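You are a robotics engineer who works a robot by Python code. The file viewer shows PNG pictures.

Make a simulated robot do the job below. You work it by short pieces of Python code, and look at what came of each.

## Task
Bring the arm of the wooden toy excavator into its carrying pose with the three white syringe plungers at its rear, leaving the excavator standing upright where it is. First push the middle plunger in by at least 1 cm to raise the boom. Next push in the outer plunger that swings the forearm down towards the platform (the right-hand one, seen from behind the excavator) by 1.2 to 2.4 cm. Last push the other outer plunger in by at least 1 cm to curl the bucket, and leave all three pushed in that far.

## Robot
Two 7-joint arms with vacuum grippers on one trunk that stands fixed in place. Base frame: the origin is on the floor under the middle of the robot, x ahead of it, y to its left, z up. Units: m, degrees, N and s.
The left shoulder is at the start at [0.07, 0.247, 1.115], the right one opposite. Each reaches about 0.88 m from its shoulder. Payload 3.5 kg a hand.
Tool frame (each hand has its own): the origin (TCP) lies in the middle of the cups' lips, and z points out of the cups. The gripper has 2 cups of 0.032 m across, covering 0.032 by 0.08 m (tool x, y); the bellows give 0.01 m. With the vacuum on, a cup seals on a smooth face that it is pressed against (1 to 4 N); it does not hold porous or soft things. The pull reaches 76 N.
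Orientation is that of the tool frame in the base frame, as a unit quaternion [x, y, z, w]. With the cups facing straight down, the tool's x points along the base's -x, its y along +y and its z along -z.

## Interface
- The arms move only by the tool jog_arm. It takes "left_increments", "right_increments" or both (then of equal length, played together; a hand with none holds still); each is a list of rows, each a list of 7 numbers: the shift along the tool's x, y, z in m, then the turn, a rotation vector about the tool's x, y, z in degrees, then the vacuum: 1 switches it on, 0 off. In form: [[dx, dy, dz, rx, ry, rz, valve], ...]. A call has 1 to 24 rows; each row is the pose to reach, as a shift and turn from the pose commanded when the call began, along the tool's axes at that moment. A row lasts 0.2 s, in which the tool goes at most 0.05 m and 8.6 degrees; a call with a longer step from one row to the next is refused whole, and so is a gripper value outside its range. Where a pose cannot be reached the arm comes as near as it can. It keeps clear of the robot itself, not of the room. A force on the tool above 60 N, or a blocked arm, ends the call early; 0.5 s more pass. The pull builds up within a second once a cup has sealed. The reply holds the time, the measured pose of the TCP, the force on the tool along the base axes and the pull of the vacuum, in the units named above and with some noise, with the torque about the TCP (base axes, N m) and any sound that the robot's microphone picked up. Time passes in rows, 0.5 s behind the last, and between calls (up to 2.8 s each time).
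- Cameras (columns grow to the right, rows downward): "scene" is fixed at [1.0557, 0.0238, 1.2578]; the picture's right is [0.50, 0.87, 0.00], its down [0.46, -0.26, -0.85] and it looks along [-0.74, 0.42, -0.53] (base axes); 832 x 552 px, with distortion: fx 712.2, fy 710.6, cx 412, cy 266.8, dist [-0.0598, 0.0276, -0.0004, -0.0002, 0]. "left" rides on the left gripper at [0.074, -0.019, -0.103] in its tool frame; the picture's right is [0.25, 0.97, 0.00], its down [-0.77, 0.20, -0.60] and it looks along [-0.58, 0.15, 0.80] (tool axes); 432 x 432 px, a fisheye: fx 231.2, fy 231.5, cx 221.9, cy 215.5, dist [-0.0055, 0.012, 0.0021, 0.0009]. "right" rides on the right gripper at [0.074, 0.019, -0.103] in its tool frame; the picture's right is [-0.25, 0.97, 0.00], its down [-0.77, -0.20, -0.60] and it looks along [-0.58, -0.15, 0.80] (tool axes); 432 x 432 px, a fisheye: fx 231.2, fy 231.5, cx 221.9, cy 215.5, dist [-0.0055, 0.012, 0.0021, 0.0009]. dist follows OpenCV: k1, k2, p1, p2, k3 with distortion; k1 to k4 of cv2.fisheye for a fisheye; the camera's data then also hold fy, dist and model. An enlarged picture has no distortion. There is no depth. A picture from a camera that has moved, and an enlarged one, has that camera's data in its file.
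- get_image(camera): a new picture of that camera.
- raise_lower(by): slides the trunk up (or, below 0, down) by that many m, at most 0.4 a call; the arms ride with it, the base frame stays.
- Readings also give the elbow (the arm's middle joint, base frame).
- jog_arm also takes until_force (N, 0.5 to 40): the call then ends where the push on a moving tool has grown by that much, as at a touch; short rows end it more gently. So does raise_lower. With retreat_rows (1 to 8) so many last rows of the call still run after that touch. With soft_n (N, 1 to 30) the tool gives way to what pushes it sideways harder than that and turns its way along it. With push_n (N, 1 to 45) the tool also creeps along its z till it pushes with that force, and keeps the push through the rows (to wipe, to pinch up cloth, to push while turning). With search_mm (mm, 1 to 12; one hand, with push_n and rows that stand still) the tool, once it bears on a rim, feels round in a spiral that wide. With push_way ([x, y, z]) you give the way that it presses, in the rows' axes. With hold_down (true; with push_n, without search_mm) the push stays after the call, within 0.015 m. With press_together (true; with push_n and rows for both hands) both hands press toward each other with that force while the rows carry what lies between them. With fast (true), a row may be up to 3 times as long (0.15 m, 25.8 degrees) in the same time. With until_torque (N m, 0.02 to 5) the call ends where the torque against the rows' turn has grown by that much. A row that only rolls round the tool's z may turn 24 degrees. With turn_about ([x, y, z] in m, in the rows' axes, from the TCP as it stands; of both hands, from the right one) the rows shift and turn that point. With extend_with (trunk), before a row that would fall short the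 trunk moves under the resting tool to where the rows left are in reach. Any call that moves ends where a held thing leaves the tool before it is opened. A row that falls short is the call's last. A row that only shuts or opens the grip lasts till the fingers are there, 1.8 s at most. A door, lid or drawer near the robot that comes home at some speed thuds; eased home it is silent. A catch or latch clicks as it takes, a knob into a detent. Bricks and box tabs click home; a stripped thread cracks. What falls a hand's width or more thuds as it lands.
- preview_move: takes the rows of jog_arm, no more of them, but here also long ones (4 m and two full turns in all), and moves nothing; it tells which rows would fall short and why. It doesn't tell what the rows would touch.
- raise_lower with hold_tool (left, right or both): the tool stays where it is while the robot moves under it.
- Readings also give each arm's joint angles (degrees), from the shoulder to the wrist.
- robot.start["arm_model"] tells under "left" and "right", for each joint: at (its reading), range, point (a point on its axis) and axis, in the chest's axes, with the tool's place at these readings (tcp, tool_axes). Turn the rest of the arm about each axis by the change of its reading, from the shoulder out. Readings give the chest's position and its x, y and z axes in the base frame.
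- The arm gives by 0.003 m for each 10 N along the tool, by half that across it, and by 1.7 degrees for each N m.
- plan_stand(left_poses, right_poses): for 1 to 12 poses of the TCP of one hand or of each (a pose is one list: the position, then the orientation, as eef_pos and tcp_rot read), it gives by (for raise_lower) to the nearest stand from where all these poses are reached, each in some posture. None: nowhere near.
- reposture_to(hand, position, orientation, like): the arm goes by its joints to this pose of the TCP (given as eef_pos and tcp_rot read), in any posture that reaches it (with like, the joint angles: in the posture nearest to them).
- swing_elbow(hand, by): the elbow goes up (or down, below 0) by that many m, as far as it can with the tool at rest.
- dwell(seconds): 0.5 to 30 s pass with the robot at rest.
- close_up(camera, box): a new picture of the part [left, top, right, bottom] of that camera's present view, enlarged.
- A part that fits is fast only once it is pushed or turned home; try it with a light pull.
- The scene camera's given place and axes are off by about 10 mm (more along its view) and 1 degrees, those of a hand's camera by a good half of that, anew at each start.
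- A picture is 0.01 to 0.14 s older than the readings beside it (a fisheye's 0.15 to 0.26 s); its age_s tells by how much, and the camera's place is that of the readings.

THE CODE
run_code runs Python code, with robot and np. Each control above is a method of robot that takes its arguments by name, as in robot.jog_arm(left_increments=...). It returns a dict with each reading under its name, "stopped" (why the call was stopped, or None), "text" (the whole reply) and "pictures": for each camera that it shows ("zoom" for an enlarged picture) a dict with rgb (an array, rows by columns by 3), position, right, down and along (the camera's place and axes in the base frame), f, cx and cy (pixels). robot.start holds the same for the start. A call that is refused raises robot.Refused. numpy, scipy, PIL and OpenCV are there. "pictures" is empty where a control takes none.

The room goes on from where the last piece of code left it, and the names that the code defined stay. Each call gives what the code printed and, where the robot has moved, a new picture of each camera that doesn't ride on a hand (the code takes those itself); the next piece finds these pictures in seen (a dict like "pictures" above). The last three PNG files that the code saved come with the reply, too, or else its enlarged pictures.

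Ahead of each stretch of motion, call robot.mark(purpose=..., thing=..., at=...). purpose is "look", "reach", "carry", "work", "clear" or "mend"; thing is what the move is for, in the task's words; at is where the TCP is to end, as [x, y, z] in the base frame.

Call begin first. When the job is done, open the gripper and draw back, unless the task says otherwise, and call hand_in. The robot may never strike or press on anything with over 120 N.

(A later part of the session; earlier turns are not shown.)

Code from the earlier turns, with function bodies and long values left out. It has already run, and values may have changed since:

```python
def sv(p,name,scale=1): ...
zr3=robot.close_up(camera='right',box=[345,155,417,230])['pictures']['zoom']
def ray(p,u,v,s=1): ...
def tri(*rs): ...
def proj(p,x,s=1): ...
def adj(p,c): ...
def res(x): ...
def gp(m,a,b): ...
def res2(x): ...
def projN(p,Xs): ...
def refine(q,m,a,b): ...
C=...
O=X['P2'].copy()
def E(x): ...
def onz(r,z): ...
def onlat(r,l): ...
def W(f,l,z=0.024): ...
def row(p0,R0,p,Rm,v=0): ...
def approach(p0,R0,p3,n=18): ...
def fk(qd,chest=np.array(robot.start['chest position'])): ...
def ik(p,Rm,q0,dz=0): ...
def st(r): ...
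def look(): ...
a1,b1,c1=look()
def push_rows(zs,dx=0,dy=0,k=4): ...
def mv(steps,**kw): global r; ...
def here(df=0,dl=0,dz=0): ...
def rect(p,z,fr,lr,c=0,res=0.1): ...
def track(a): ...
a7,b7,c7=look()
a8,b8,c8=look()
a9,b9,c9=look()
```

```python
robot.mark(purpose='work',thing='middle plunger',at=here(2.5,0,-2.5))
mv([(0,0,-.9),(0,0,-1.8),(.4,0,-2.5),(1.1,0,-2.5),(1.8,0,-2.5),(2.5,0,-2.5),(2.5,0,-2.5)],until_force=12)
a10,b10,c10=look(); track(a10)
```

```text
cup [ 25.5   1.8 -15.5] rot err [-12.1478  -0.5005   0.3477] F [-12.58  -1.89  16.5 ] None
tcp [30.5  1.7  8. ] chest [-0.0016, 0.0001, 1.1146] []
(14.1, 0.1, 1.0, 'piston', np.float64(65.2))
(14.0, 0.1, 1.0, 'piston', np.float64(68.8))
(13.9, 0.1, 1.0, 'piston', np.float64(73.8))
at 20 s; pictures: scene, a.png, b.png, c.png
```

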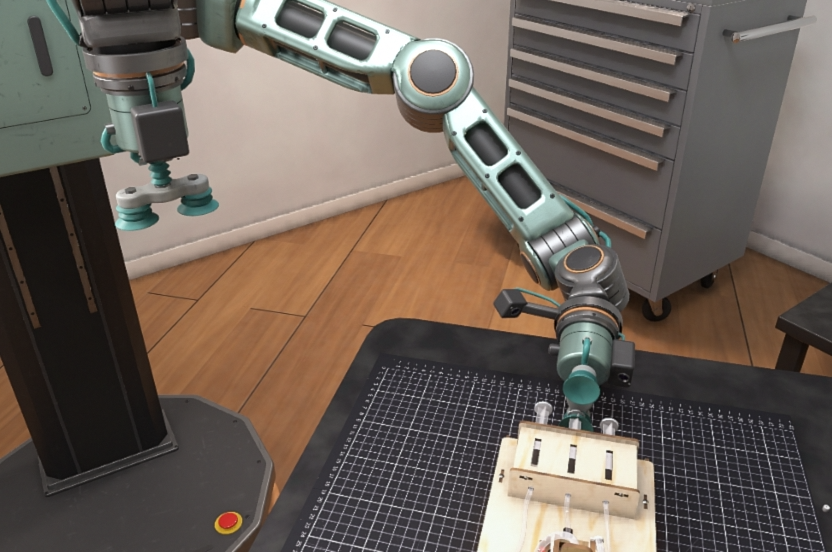

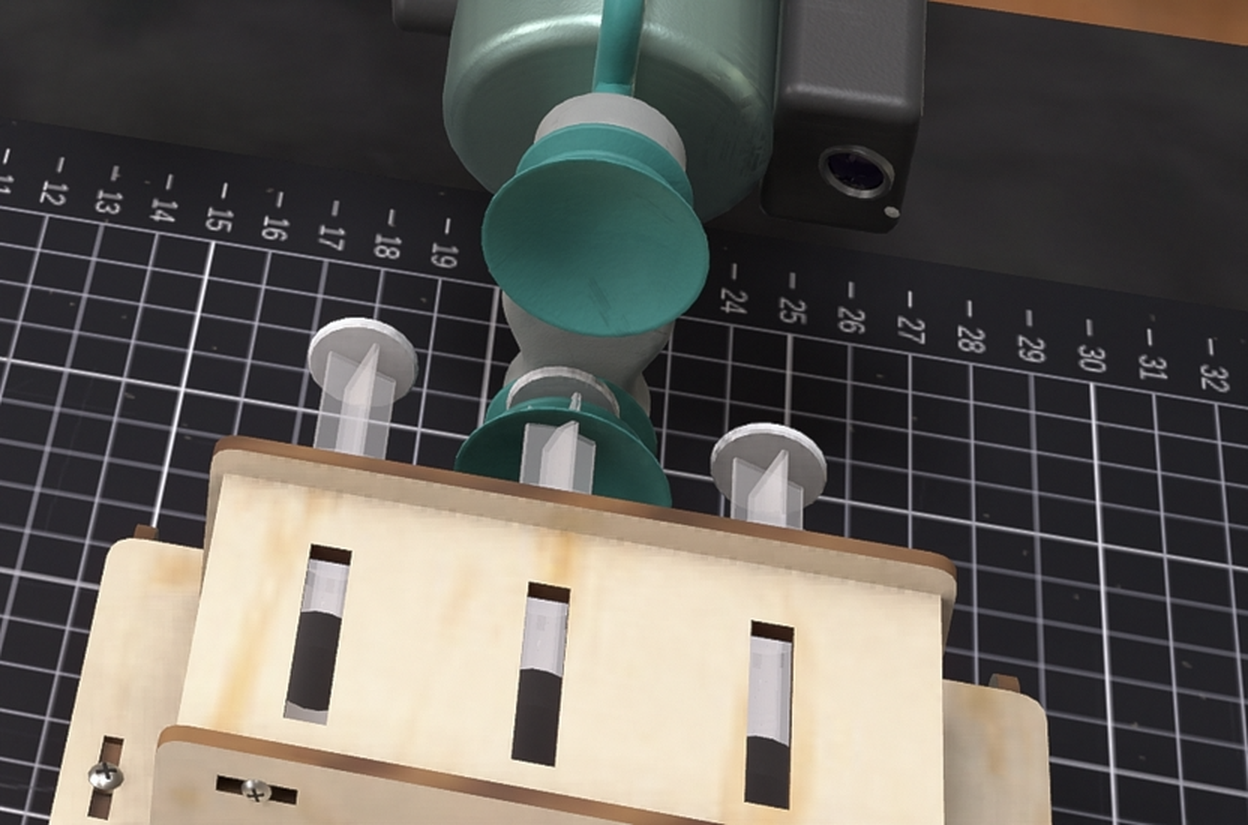

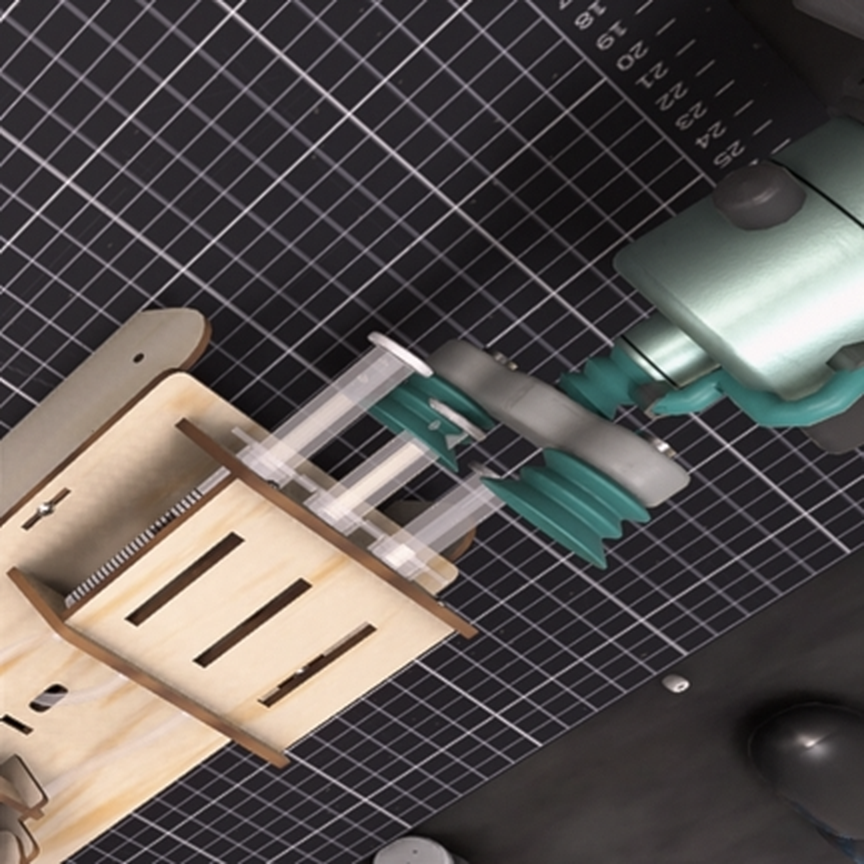

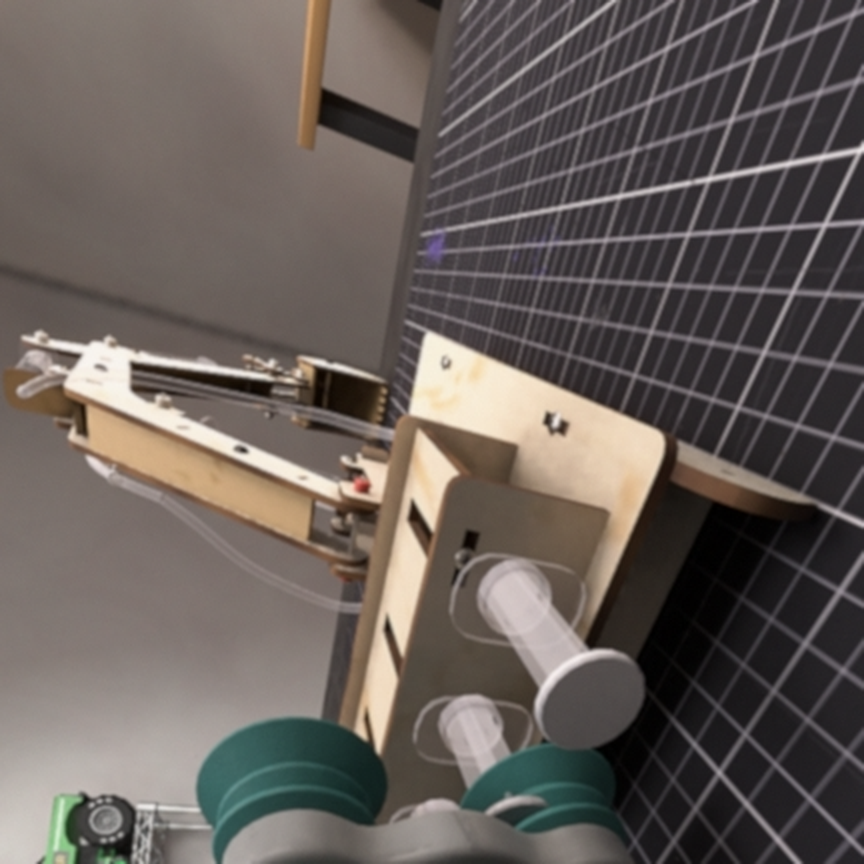

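```python
robot.mark(purpose='work',thing='middle plunger',at=here(3,0,-2))
mv([(.2,-.2,-.9),(.7,-.4,-1.6),(1.4,-.5,-2),(2.2,-.5,-2),(3,-.5,-2),(3,-.5,-2)],until_force=12)
a11,b11,c11=look(); track(a11)
```

```text
cup [ 27.7   2.4 -15.8] rot err [-12.1478  -0.5005   0.3477] F [-12.02  -0.19  18.5 ] None
tcp [32.8  2.2  7.7] chest [-0.0018, 0.0001, 1.1146] []
(14.3, 0.1, 1.0, 'piston', np.float64(65.3))
(14.2, 0.1, 1.0, 'piston', np.float64(69.6))
(14.1, 0.1, 1.0, 'piston', np.float64(73.9))
at 21 s; pictures: scene, a.png, b.png, c.png
```

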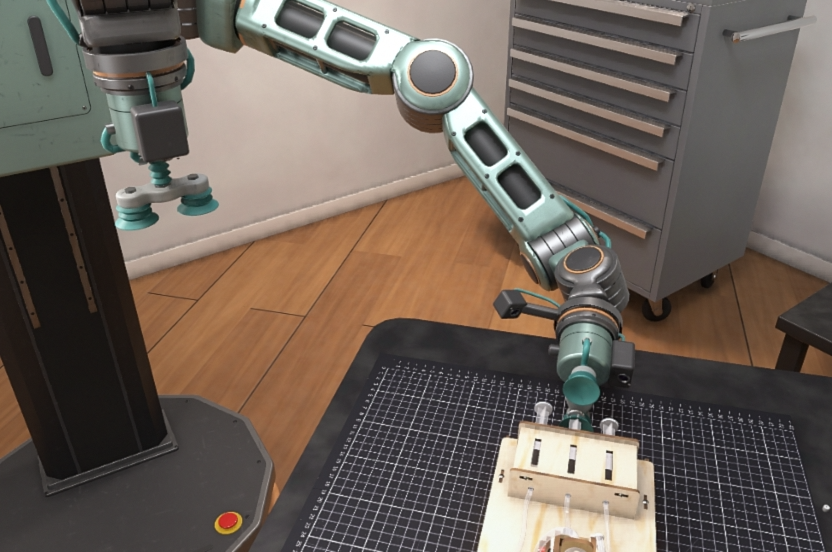

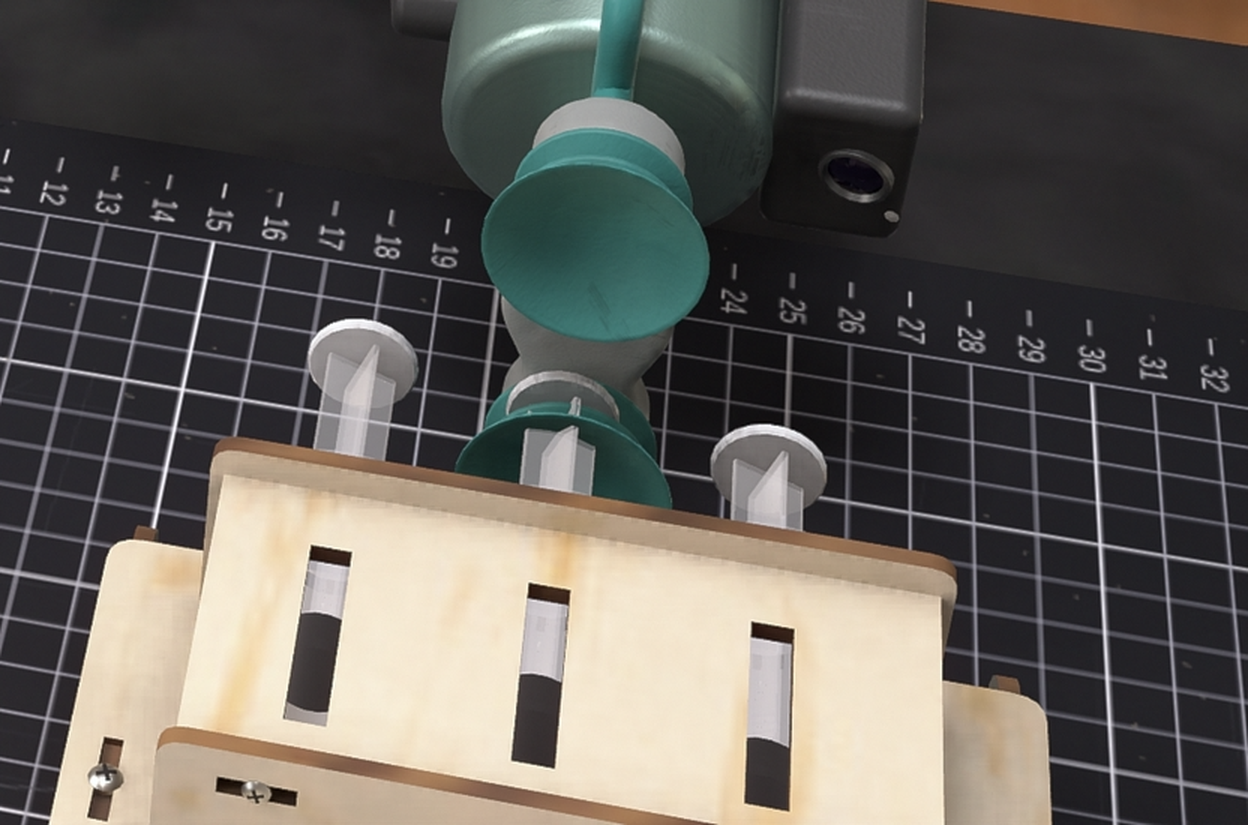

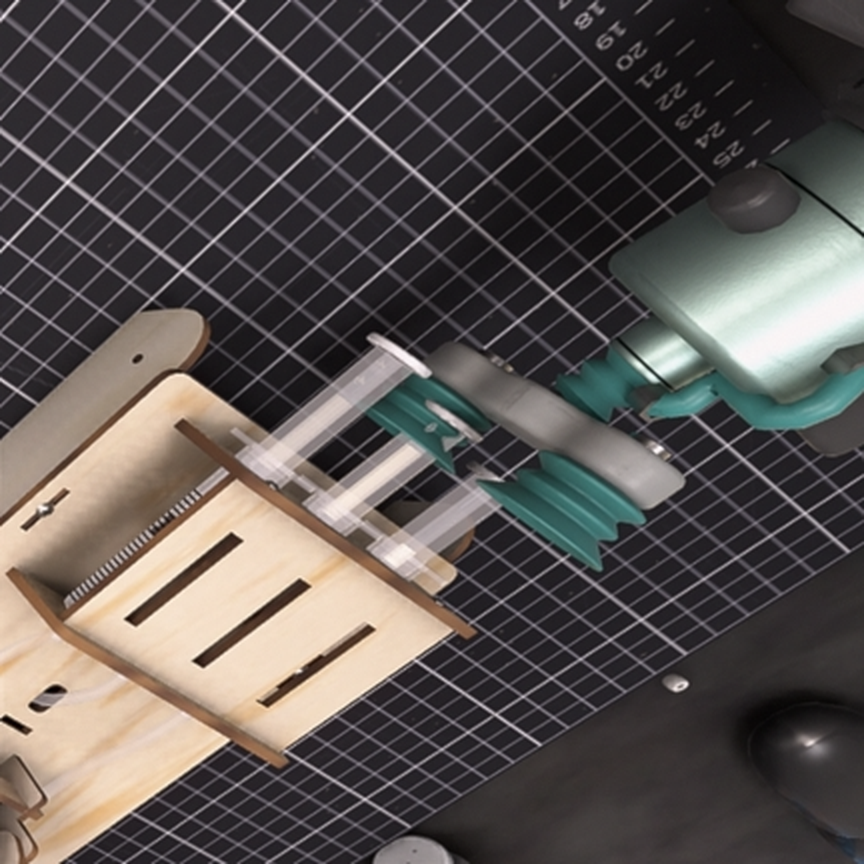

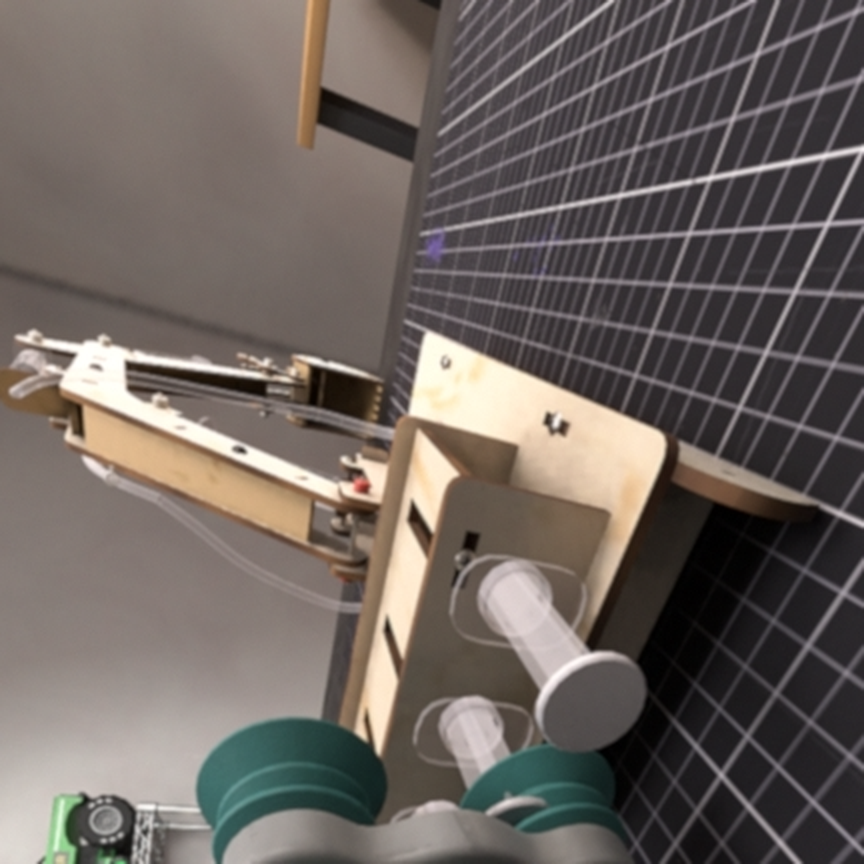

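```python
robot.mark(purpose='work',thing='middle plunger',at=here(5,0,-.6))
mv([(5*(i+1)/8,0,-min(.6,.3*(i+1))) for i in range(8)],until_force=12)
a12,b12,c12=look(); track(a12)
```

```text
cup [ 34.    2.6 -16.2] rot err [-11.9229  -0.3195   0.255 ] F [-11.52  -2.24  20.  ] None
tcp [38.9  2.5  7.3] chest [-0.004, -0.0005, 1.1155] []
(14.7, 0.1, 1.0, 'piston', np.float64(65.3))
(14.6, 0.1, 1.0, 'piston', np.float64(75.9))
(14.6, 0.2, 1.0, 'piston', np.float64(73.9))
at 23 s; pictures: scene, a.png, b.png, c.png
```

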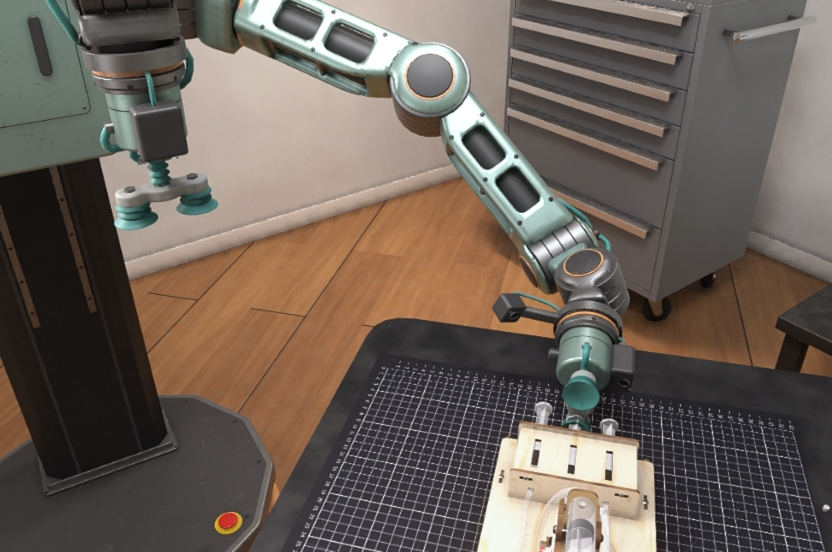

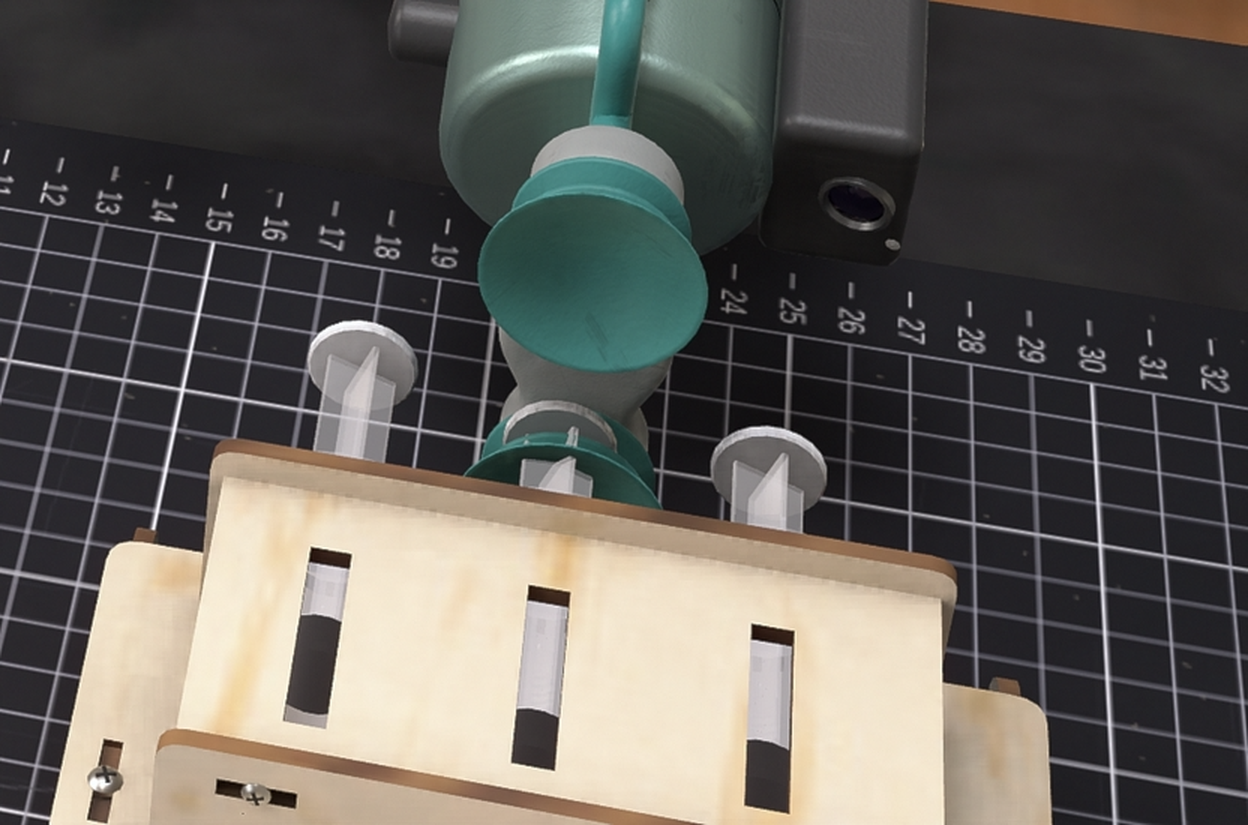

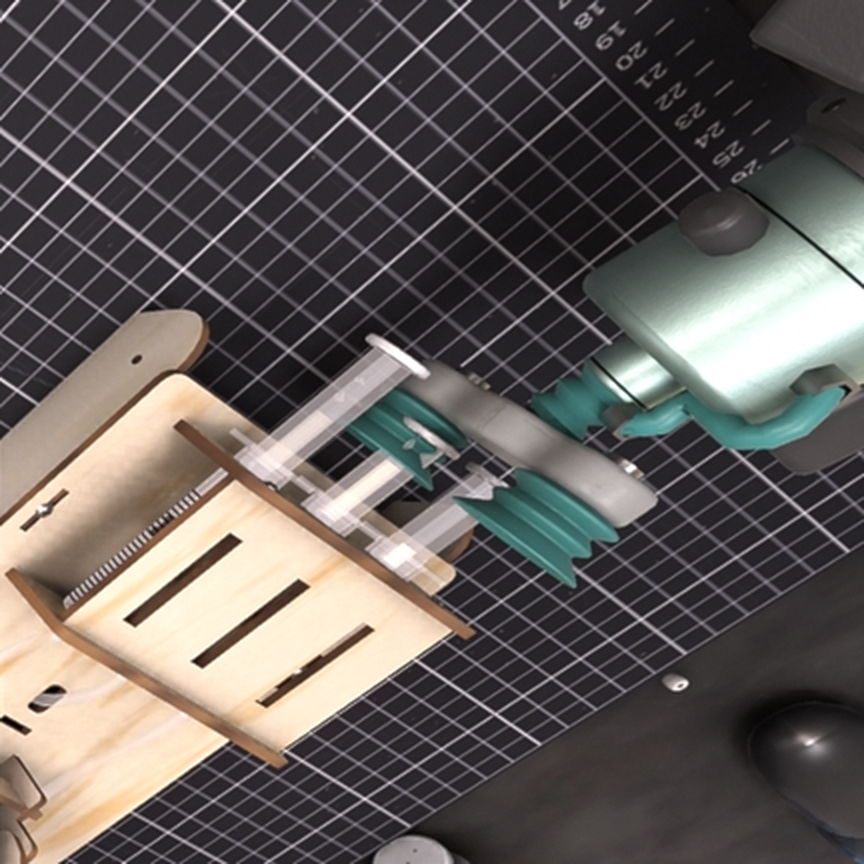

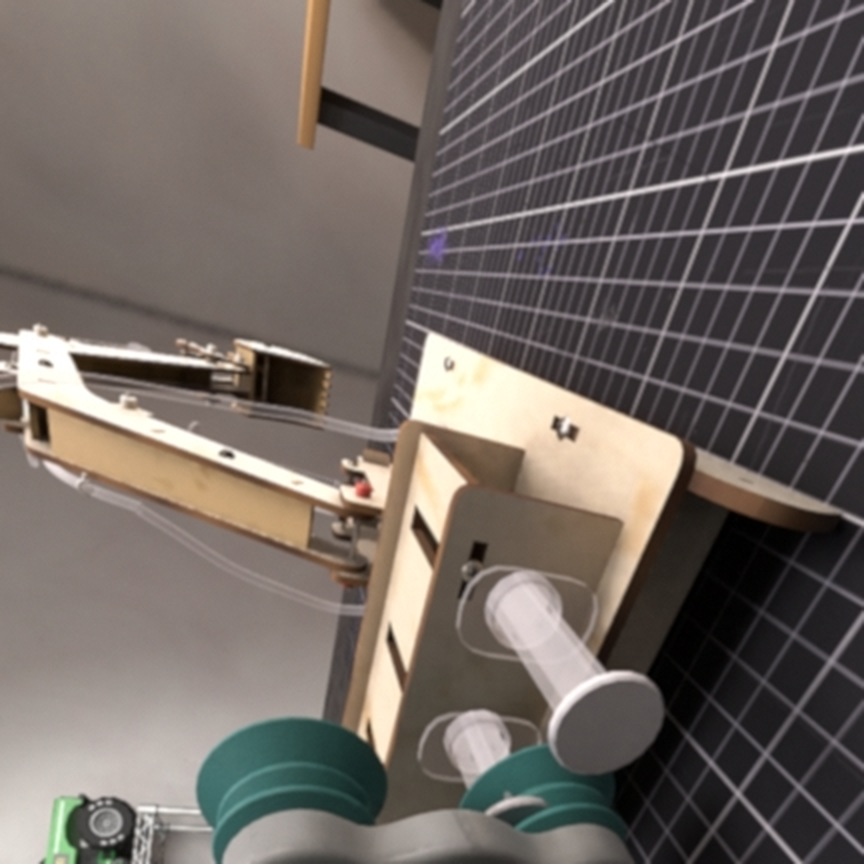

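```python
q=adj(zr3,C[1]); print('platform rear edge',[E(onz(ray(q,u,v,2),O[2]-.0145)) for u,v in((300,291),(345,325),(585,510))])
robot.mark(purpose='work',thing='middle plunger',at=here(7,0,0))
mv([(7*(i+1)/10,-.05*(i+1),0) for i in range(10)],until_force=12)
a13,b13,c13=look(); track(a13)
```

```text
platform rear edge [array([ 27.5, -54. , -14.5]), array([ 27.4, -36.9, -14.5]), array([ 27.7,  65.1, -14.5])]
cup [ 39.4   3.3 -15.7] rot err [-11.74    -0.3945   0.2683] F [-12.53   2.56  21.9 ] None
tcp [44.3  3.2  7.8] chest [-0.0038, -0.0003, 1.1155] []
(15.2, 0.1, 1.0, 'piston', np.float64(65.3))
(15.1, 0.1, 1.0, 'piston', np.float64(80.9))
(15.0, 0.2, 1.0, 'piston', np.float64(73.9))
at 25 s; pictures: scene, a.png, b.png, c.png
```

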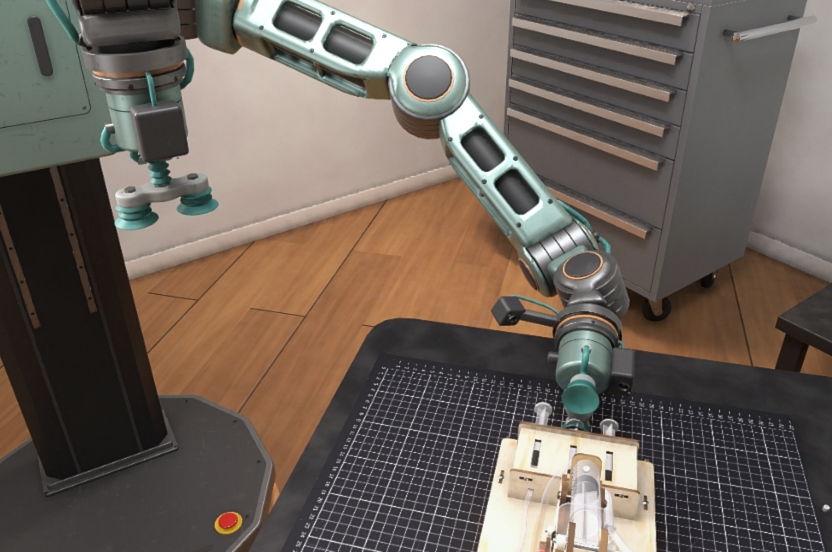

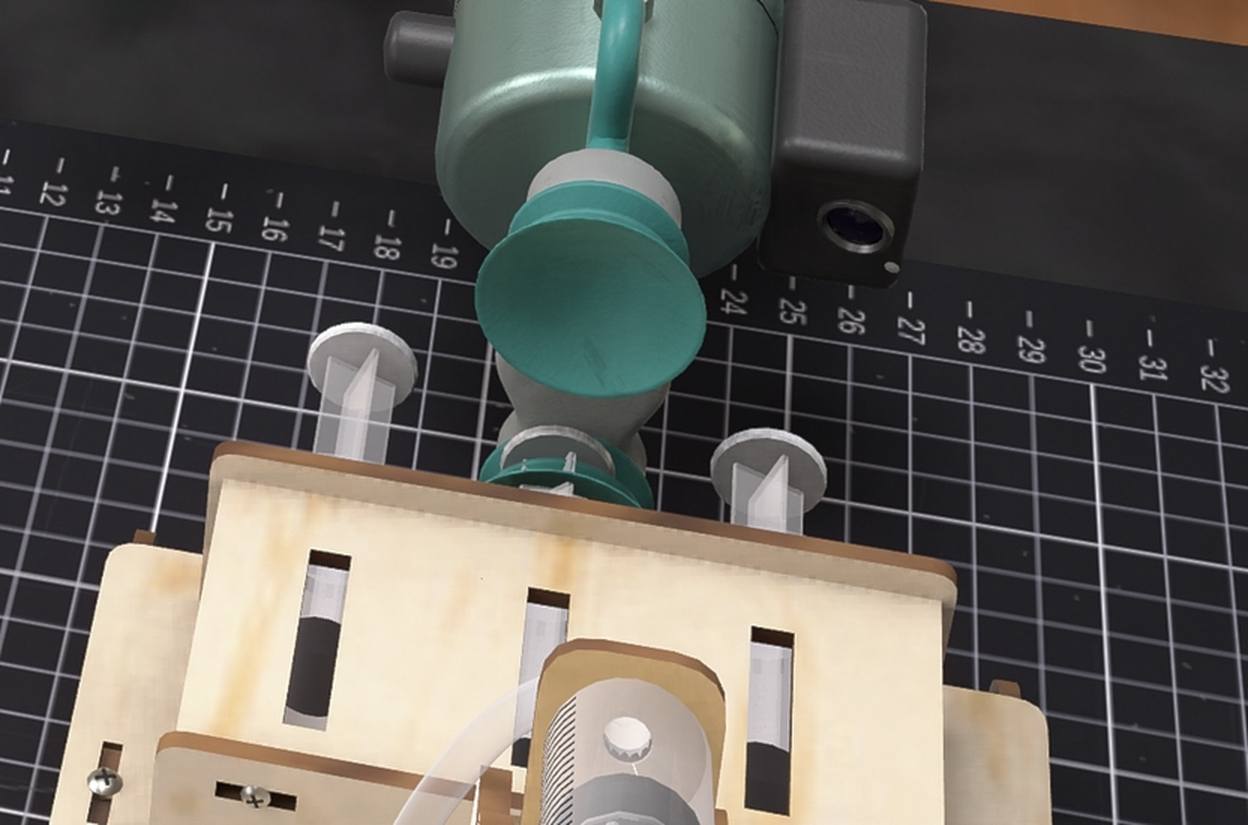

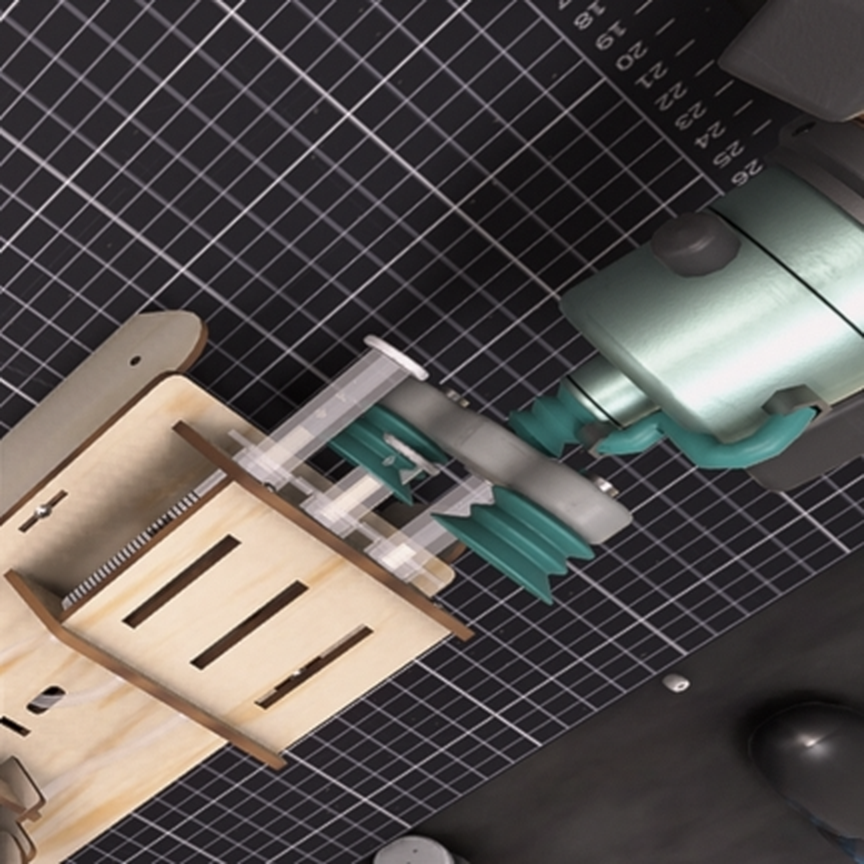

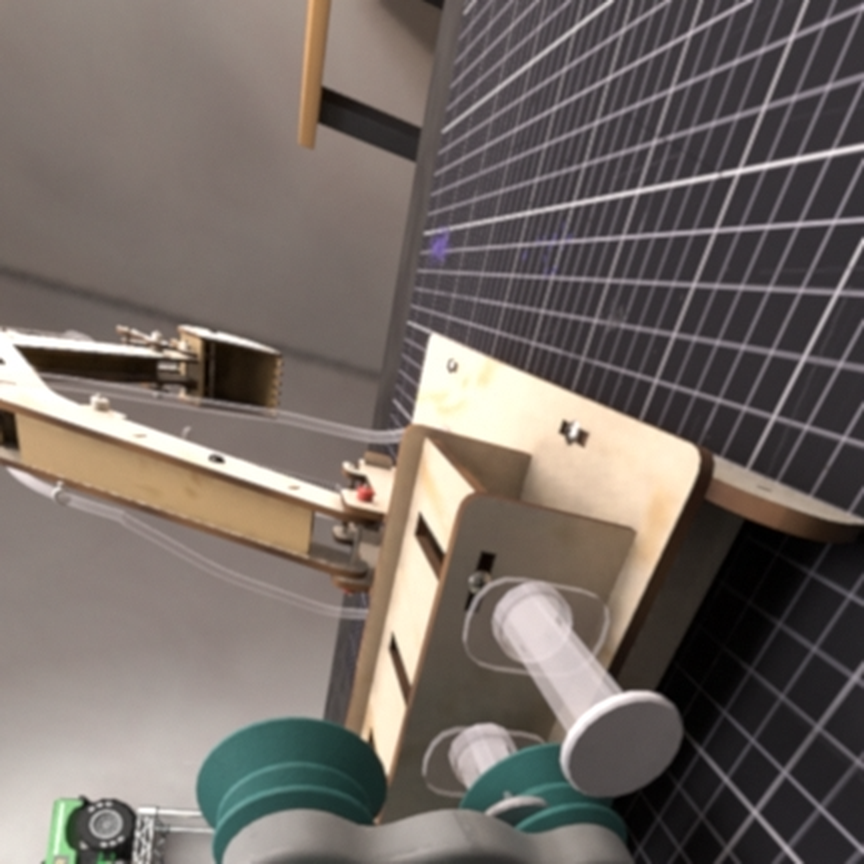

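```python
robot.mark(purpose='work',thing='middle plunger',at=here(4,0,0))
mv([(4*(i+1)/6,.05*(i+1),0) for i in range(6)],until_force=12)
a14,b14,c14=look(); track(a14); sv(a14,'a14.png',1.5)
robot.mark(purpose='clear',thing='middle plunger',at=here(-11,0,5))
mv([(-16*s,0,12.5*s) for s in (.1,.25,.45,.65,.85,1)])
a15,b15,c15=look(); track(a15)
```

```text
cup [ 45.    2.2 -14.7] rot err [-11.9988  -0.5005   0.286 ] F [-11.81   0.16  20.4 ] None
tcp [50.   2.1  8.8] chest [-0.0036, -0.0002, 1.1155] []
(15.4, 0.1, 1.0, 'piston', np.float64(65.4))
(15.6, 0.1, 0.57, 'piston', None)
(15.3, 0.3, 0.9, 'piston', np.float64(69.5))
cup [ 35.1   0.7 -12.6] rot err [-11.9698  -0.1384  -0.0761] F [-0.64  1.06  1.3 ] None
tcp [40.1  0.8 10.9] chest [0.0005, 0.0002, 1.1146] []
(15.5, 0.1, 1.0, 'piston', np.float64(65.4))
(15.7, 0.1, 0.59, 'piston', None)
(15.4, 0.2, 0.89, 'piston', None)
at 28 s; pictures: scene, a.png, b.png, c.png
```

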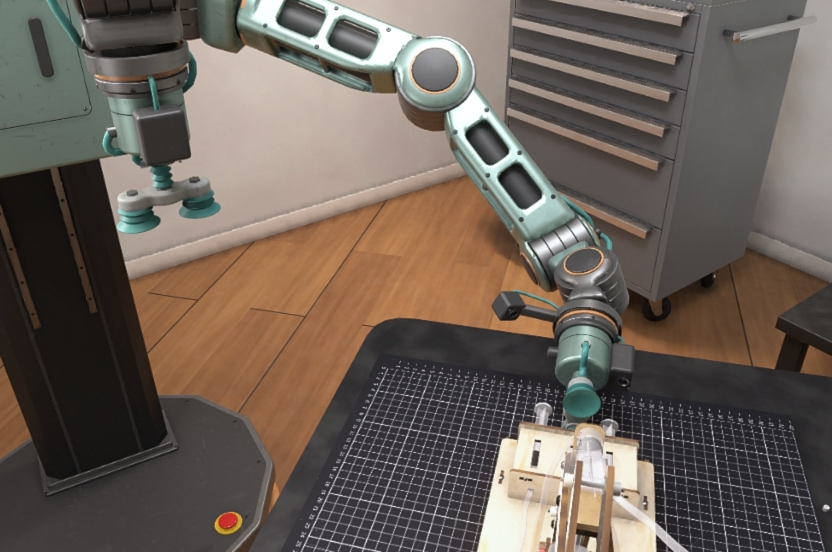

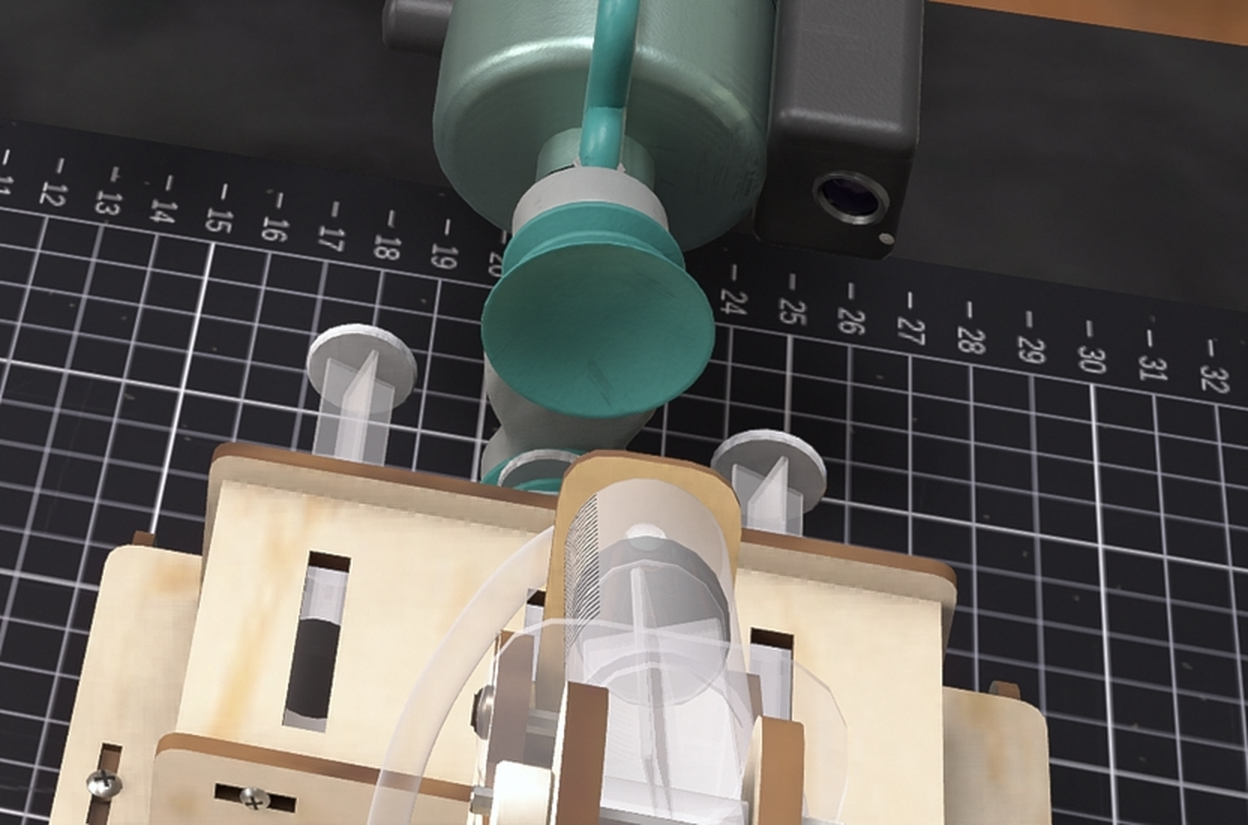

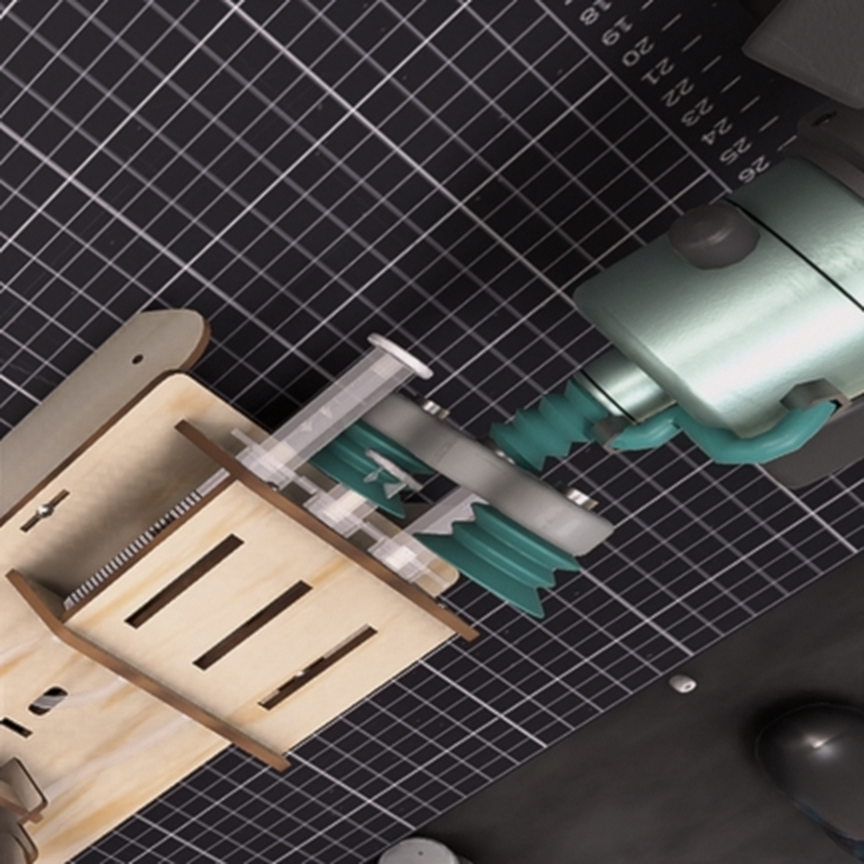

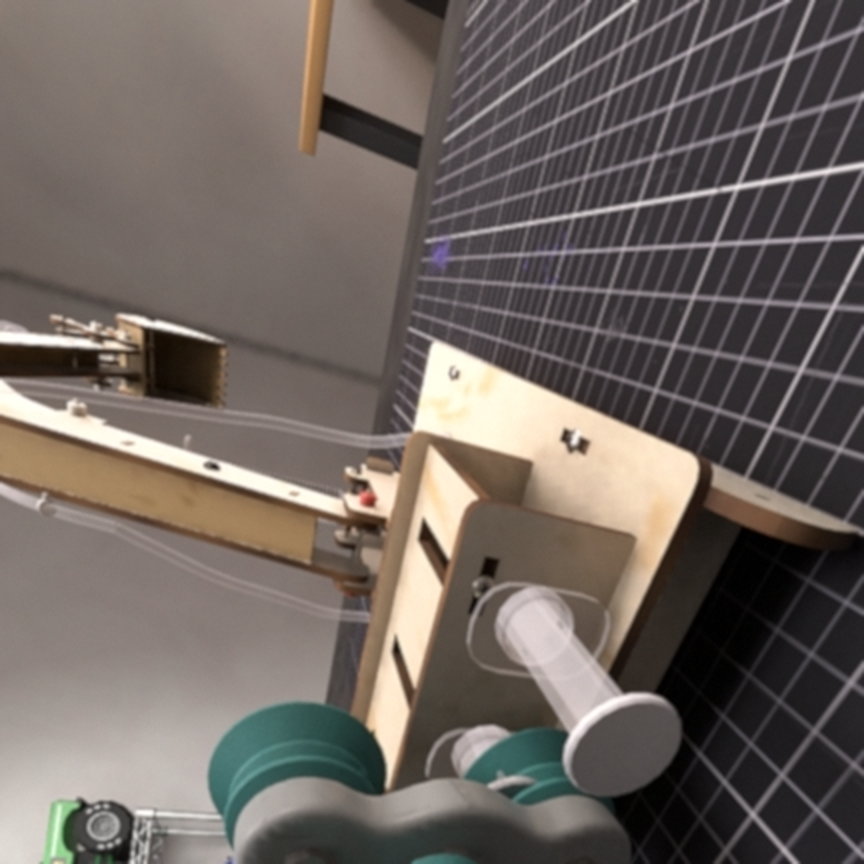

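```python
def headtop(a,u,v): return E(onz(ray(adj(a,C[0]),u,v,1.5),O[2]+.0085))
print(headtop(a1,574,307),headtop(a13,561,425),headtop(a15,558,449))
robot.mark(purpose='mend',thing='excavator',at=here(-12,.7,.8))
mv([(-1.5*(i+1),min(.7,.25*(i+1)),min(.8,.4*(i+1))) for i in range(8)],until_force=7)
a16,b16,c16=look(); track(a16)
```

```text
[-0.6 -0.4  8.5] [26.8 -0.5  8.5] [32.2 -0.6  8.5]
cup [ 24.6  -0.2 -11.7] rot err [-11.8207  -0.1384  -0.138 ] F [ 2.69 -0.27  0.8 ] None
tcp [29.5 -0.2 11.8] chest [0.0007, -0.0002, 1.1148] []
(11.2, -0.9, 1.0, 'piston', np.float64(65.5))
(11.1, -0.8, 0.6, 'piston', np.float64(69.0))
(10.7, -0.8, 0.92, 'piston', np.float64(69.0))
at 30 s; pictures: scene, a.png, b.png, c.png
```

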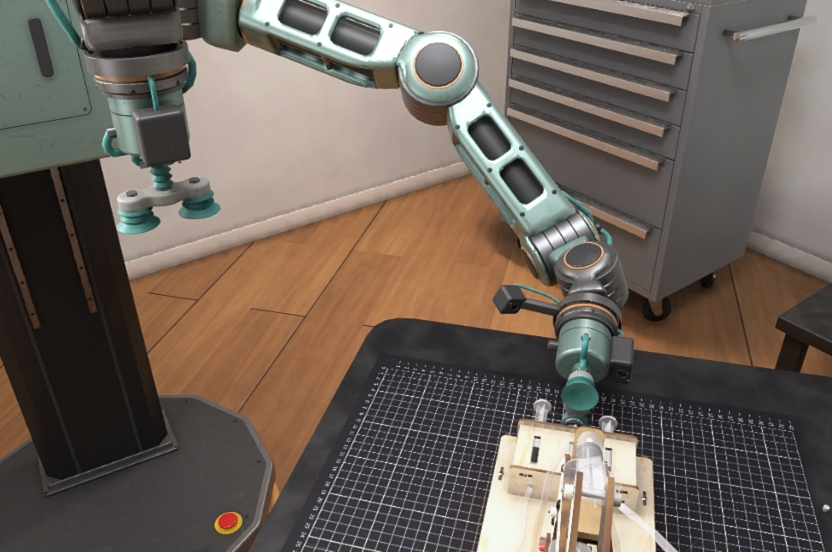

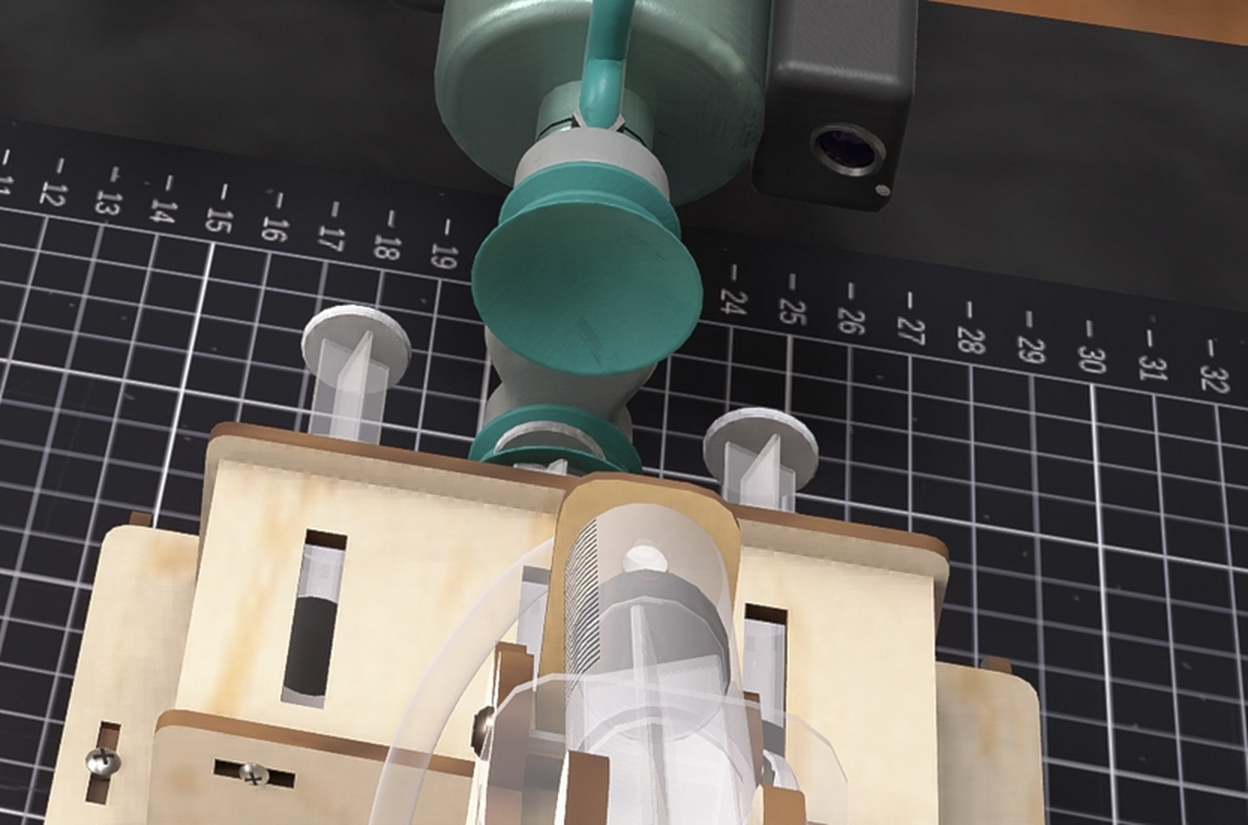

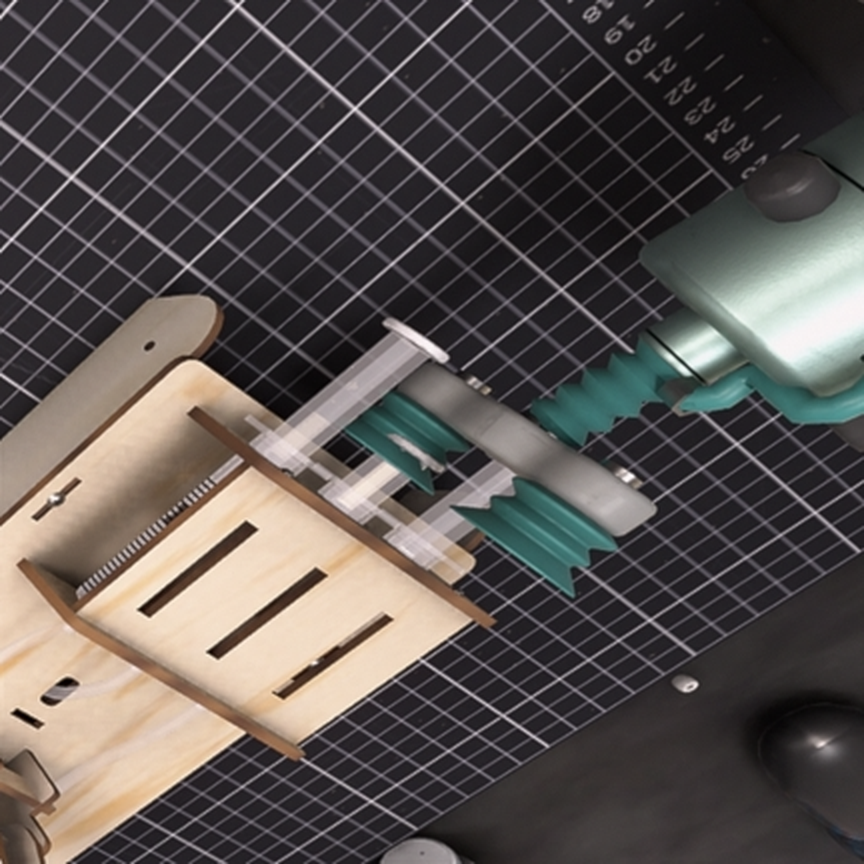

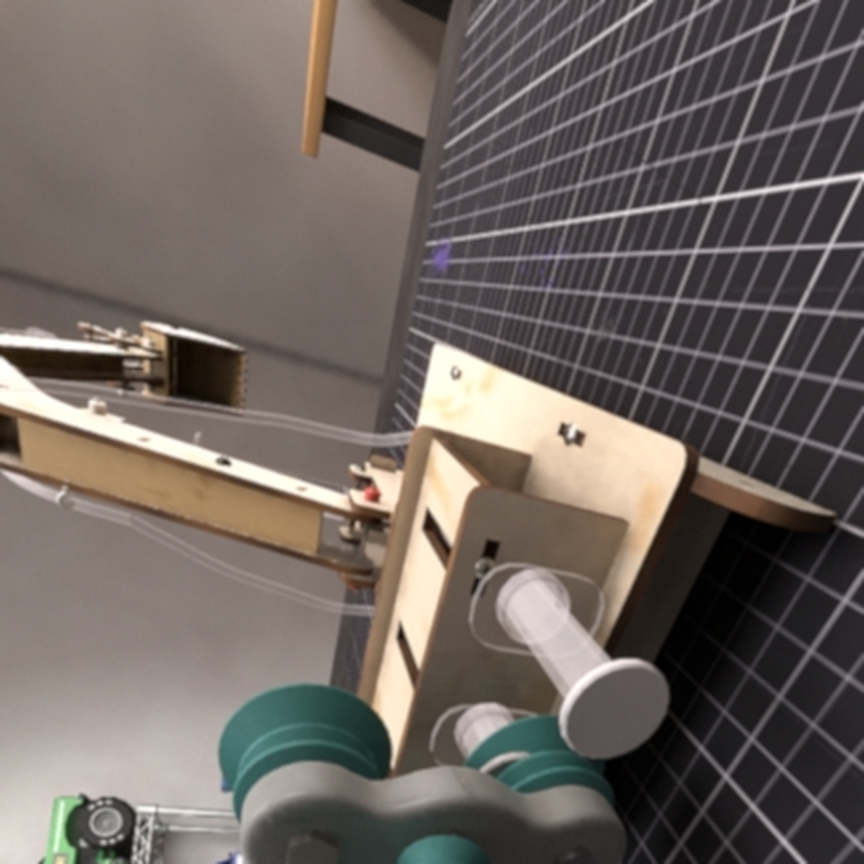

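```python
print(headtop(a16,549,421))
robot.mark(purpose='mend',thing='excavator',at=here(-5,.5,2.8))
mv([(.8,.2,1.5),(.5,.4,2.8),(-.5,.5,2.8),(-1.5,.5,2.8),(-2.6,.5,2.8),(-3.8,.5,2.8),(-5,.5,2.8)],until_force=7)
a17,b17,c17=look(); track(a17)
```

```text
[26.4 -2.3  8.5]
cup [18.6  2.  -7.3] rot err [-11.7594  -0.1384   0.0122] F [0.28 0.14 0.7 ] None
tcp [23.5  2.  16.2] chest [0.0005, -0.0001, 1.1148] []
(8.0, -0.2, 1.0, 'piston', np.float64(65.5))
(8.1, -0.2, 0.56, 'piston', None)
(7.8, -0.2, 0.91, 'piston', np.float64(73.9))
at 32 s; pictures: scene, a.png, b.png, c.png
```

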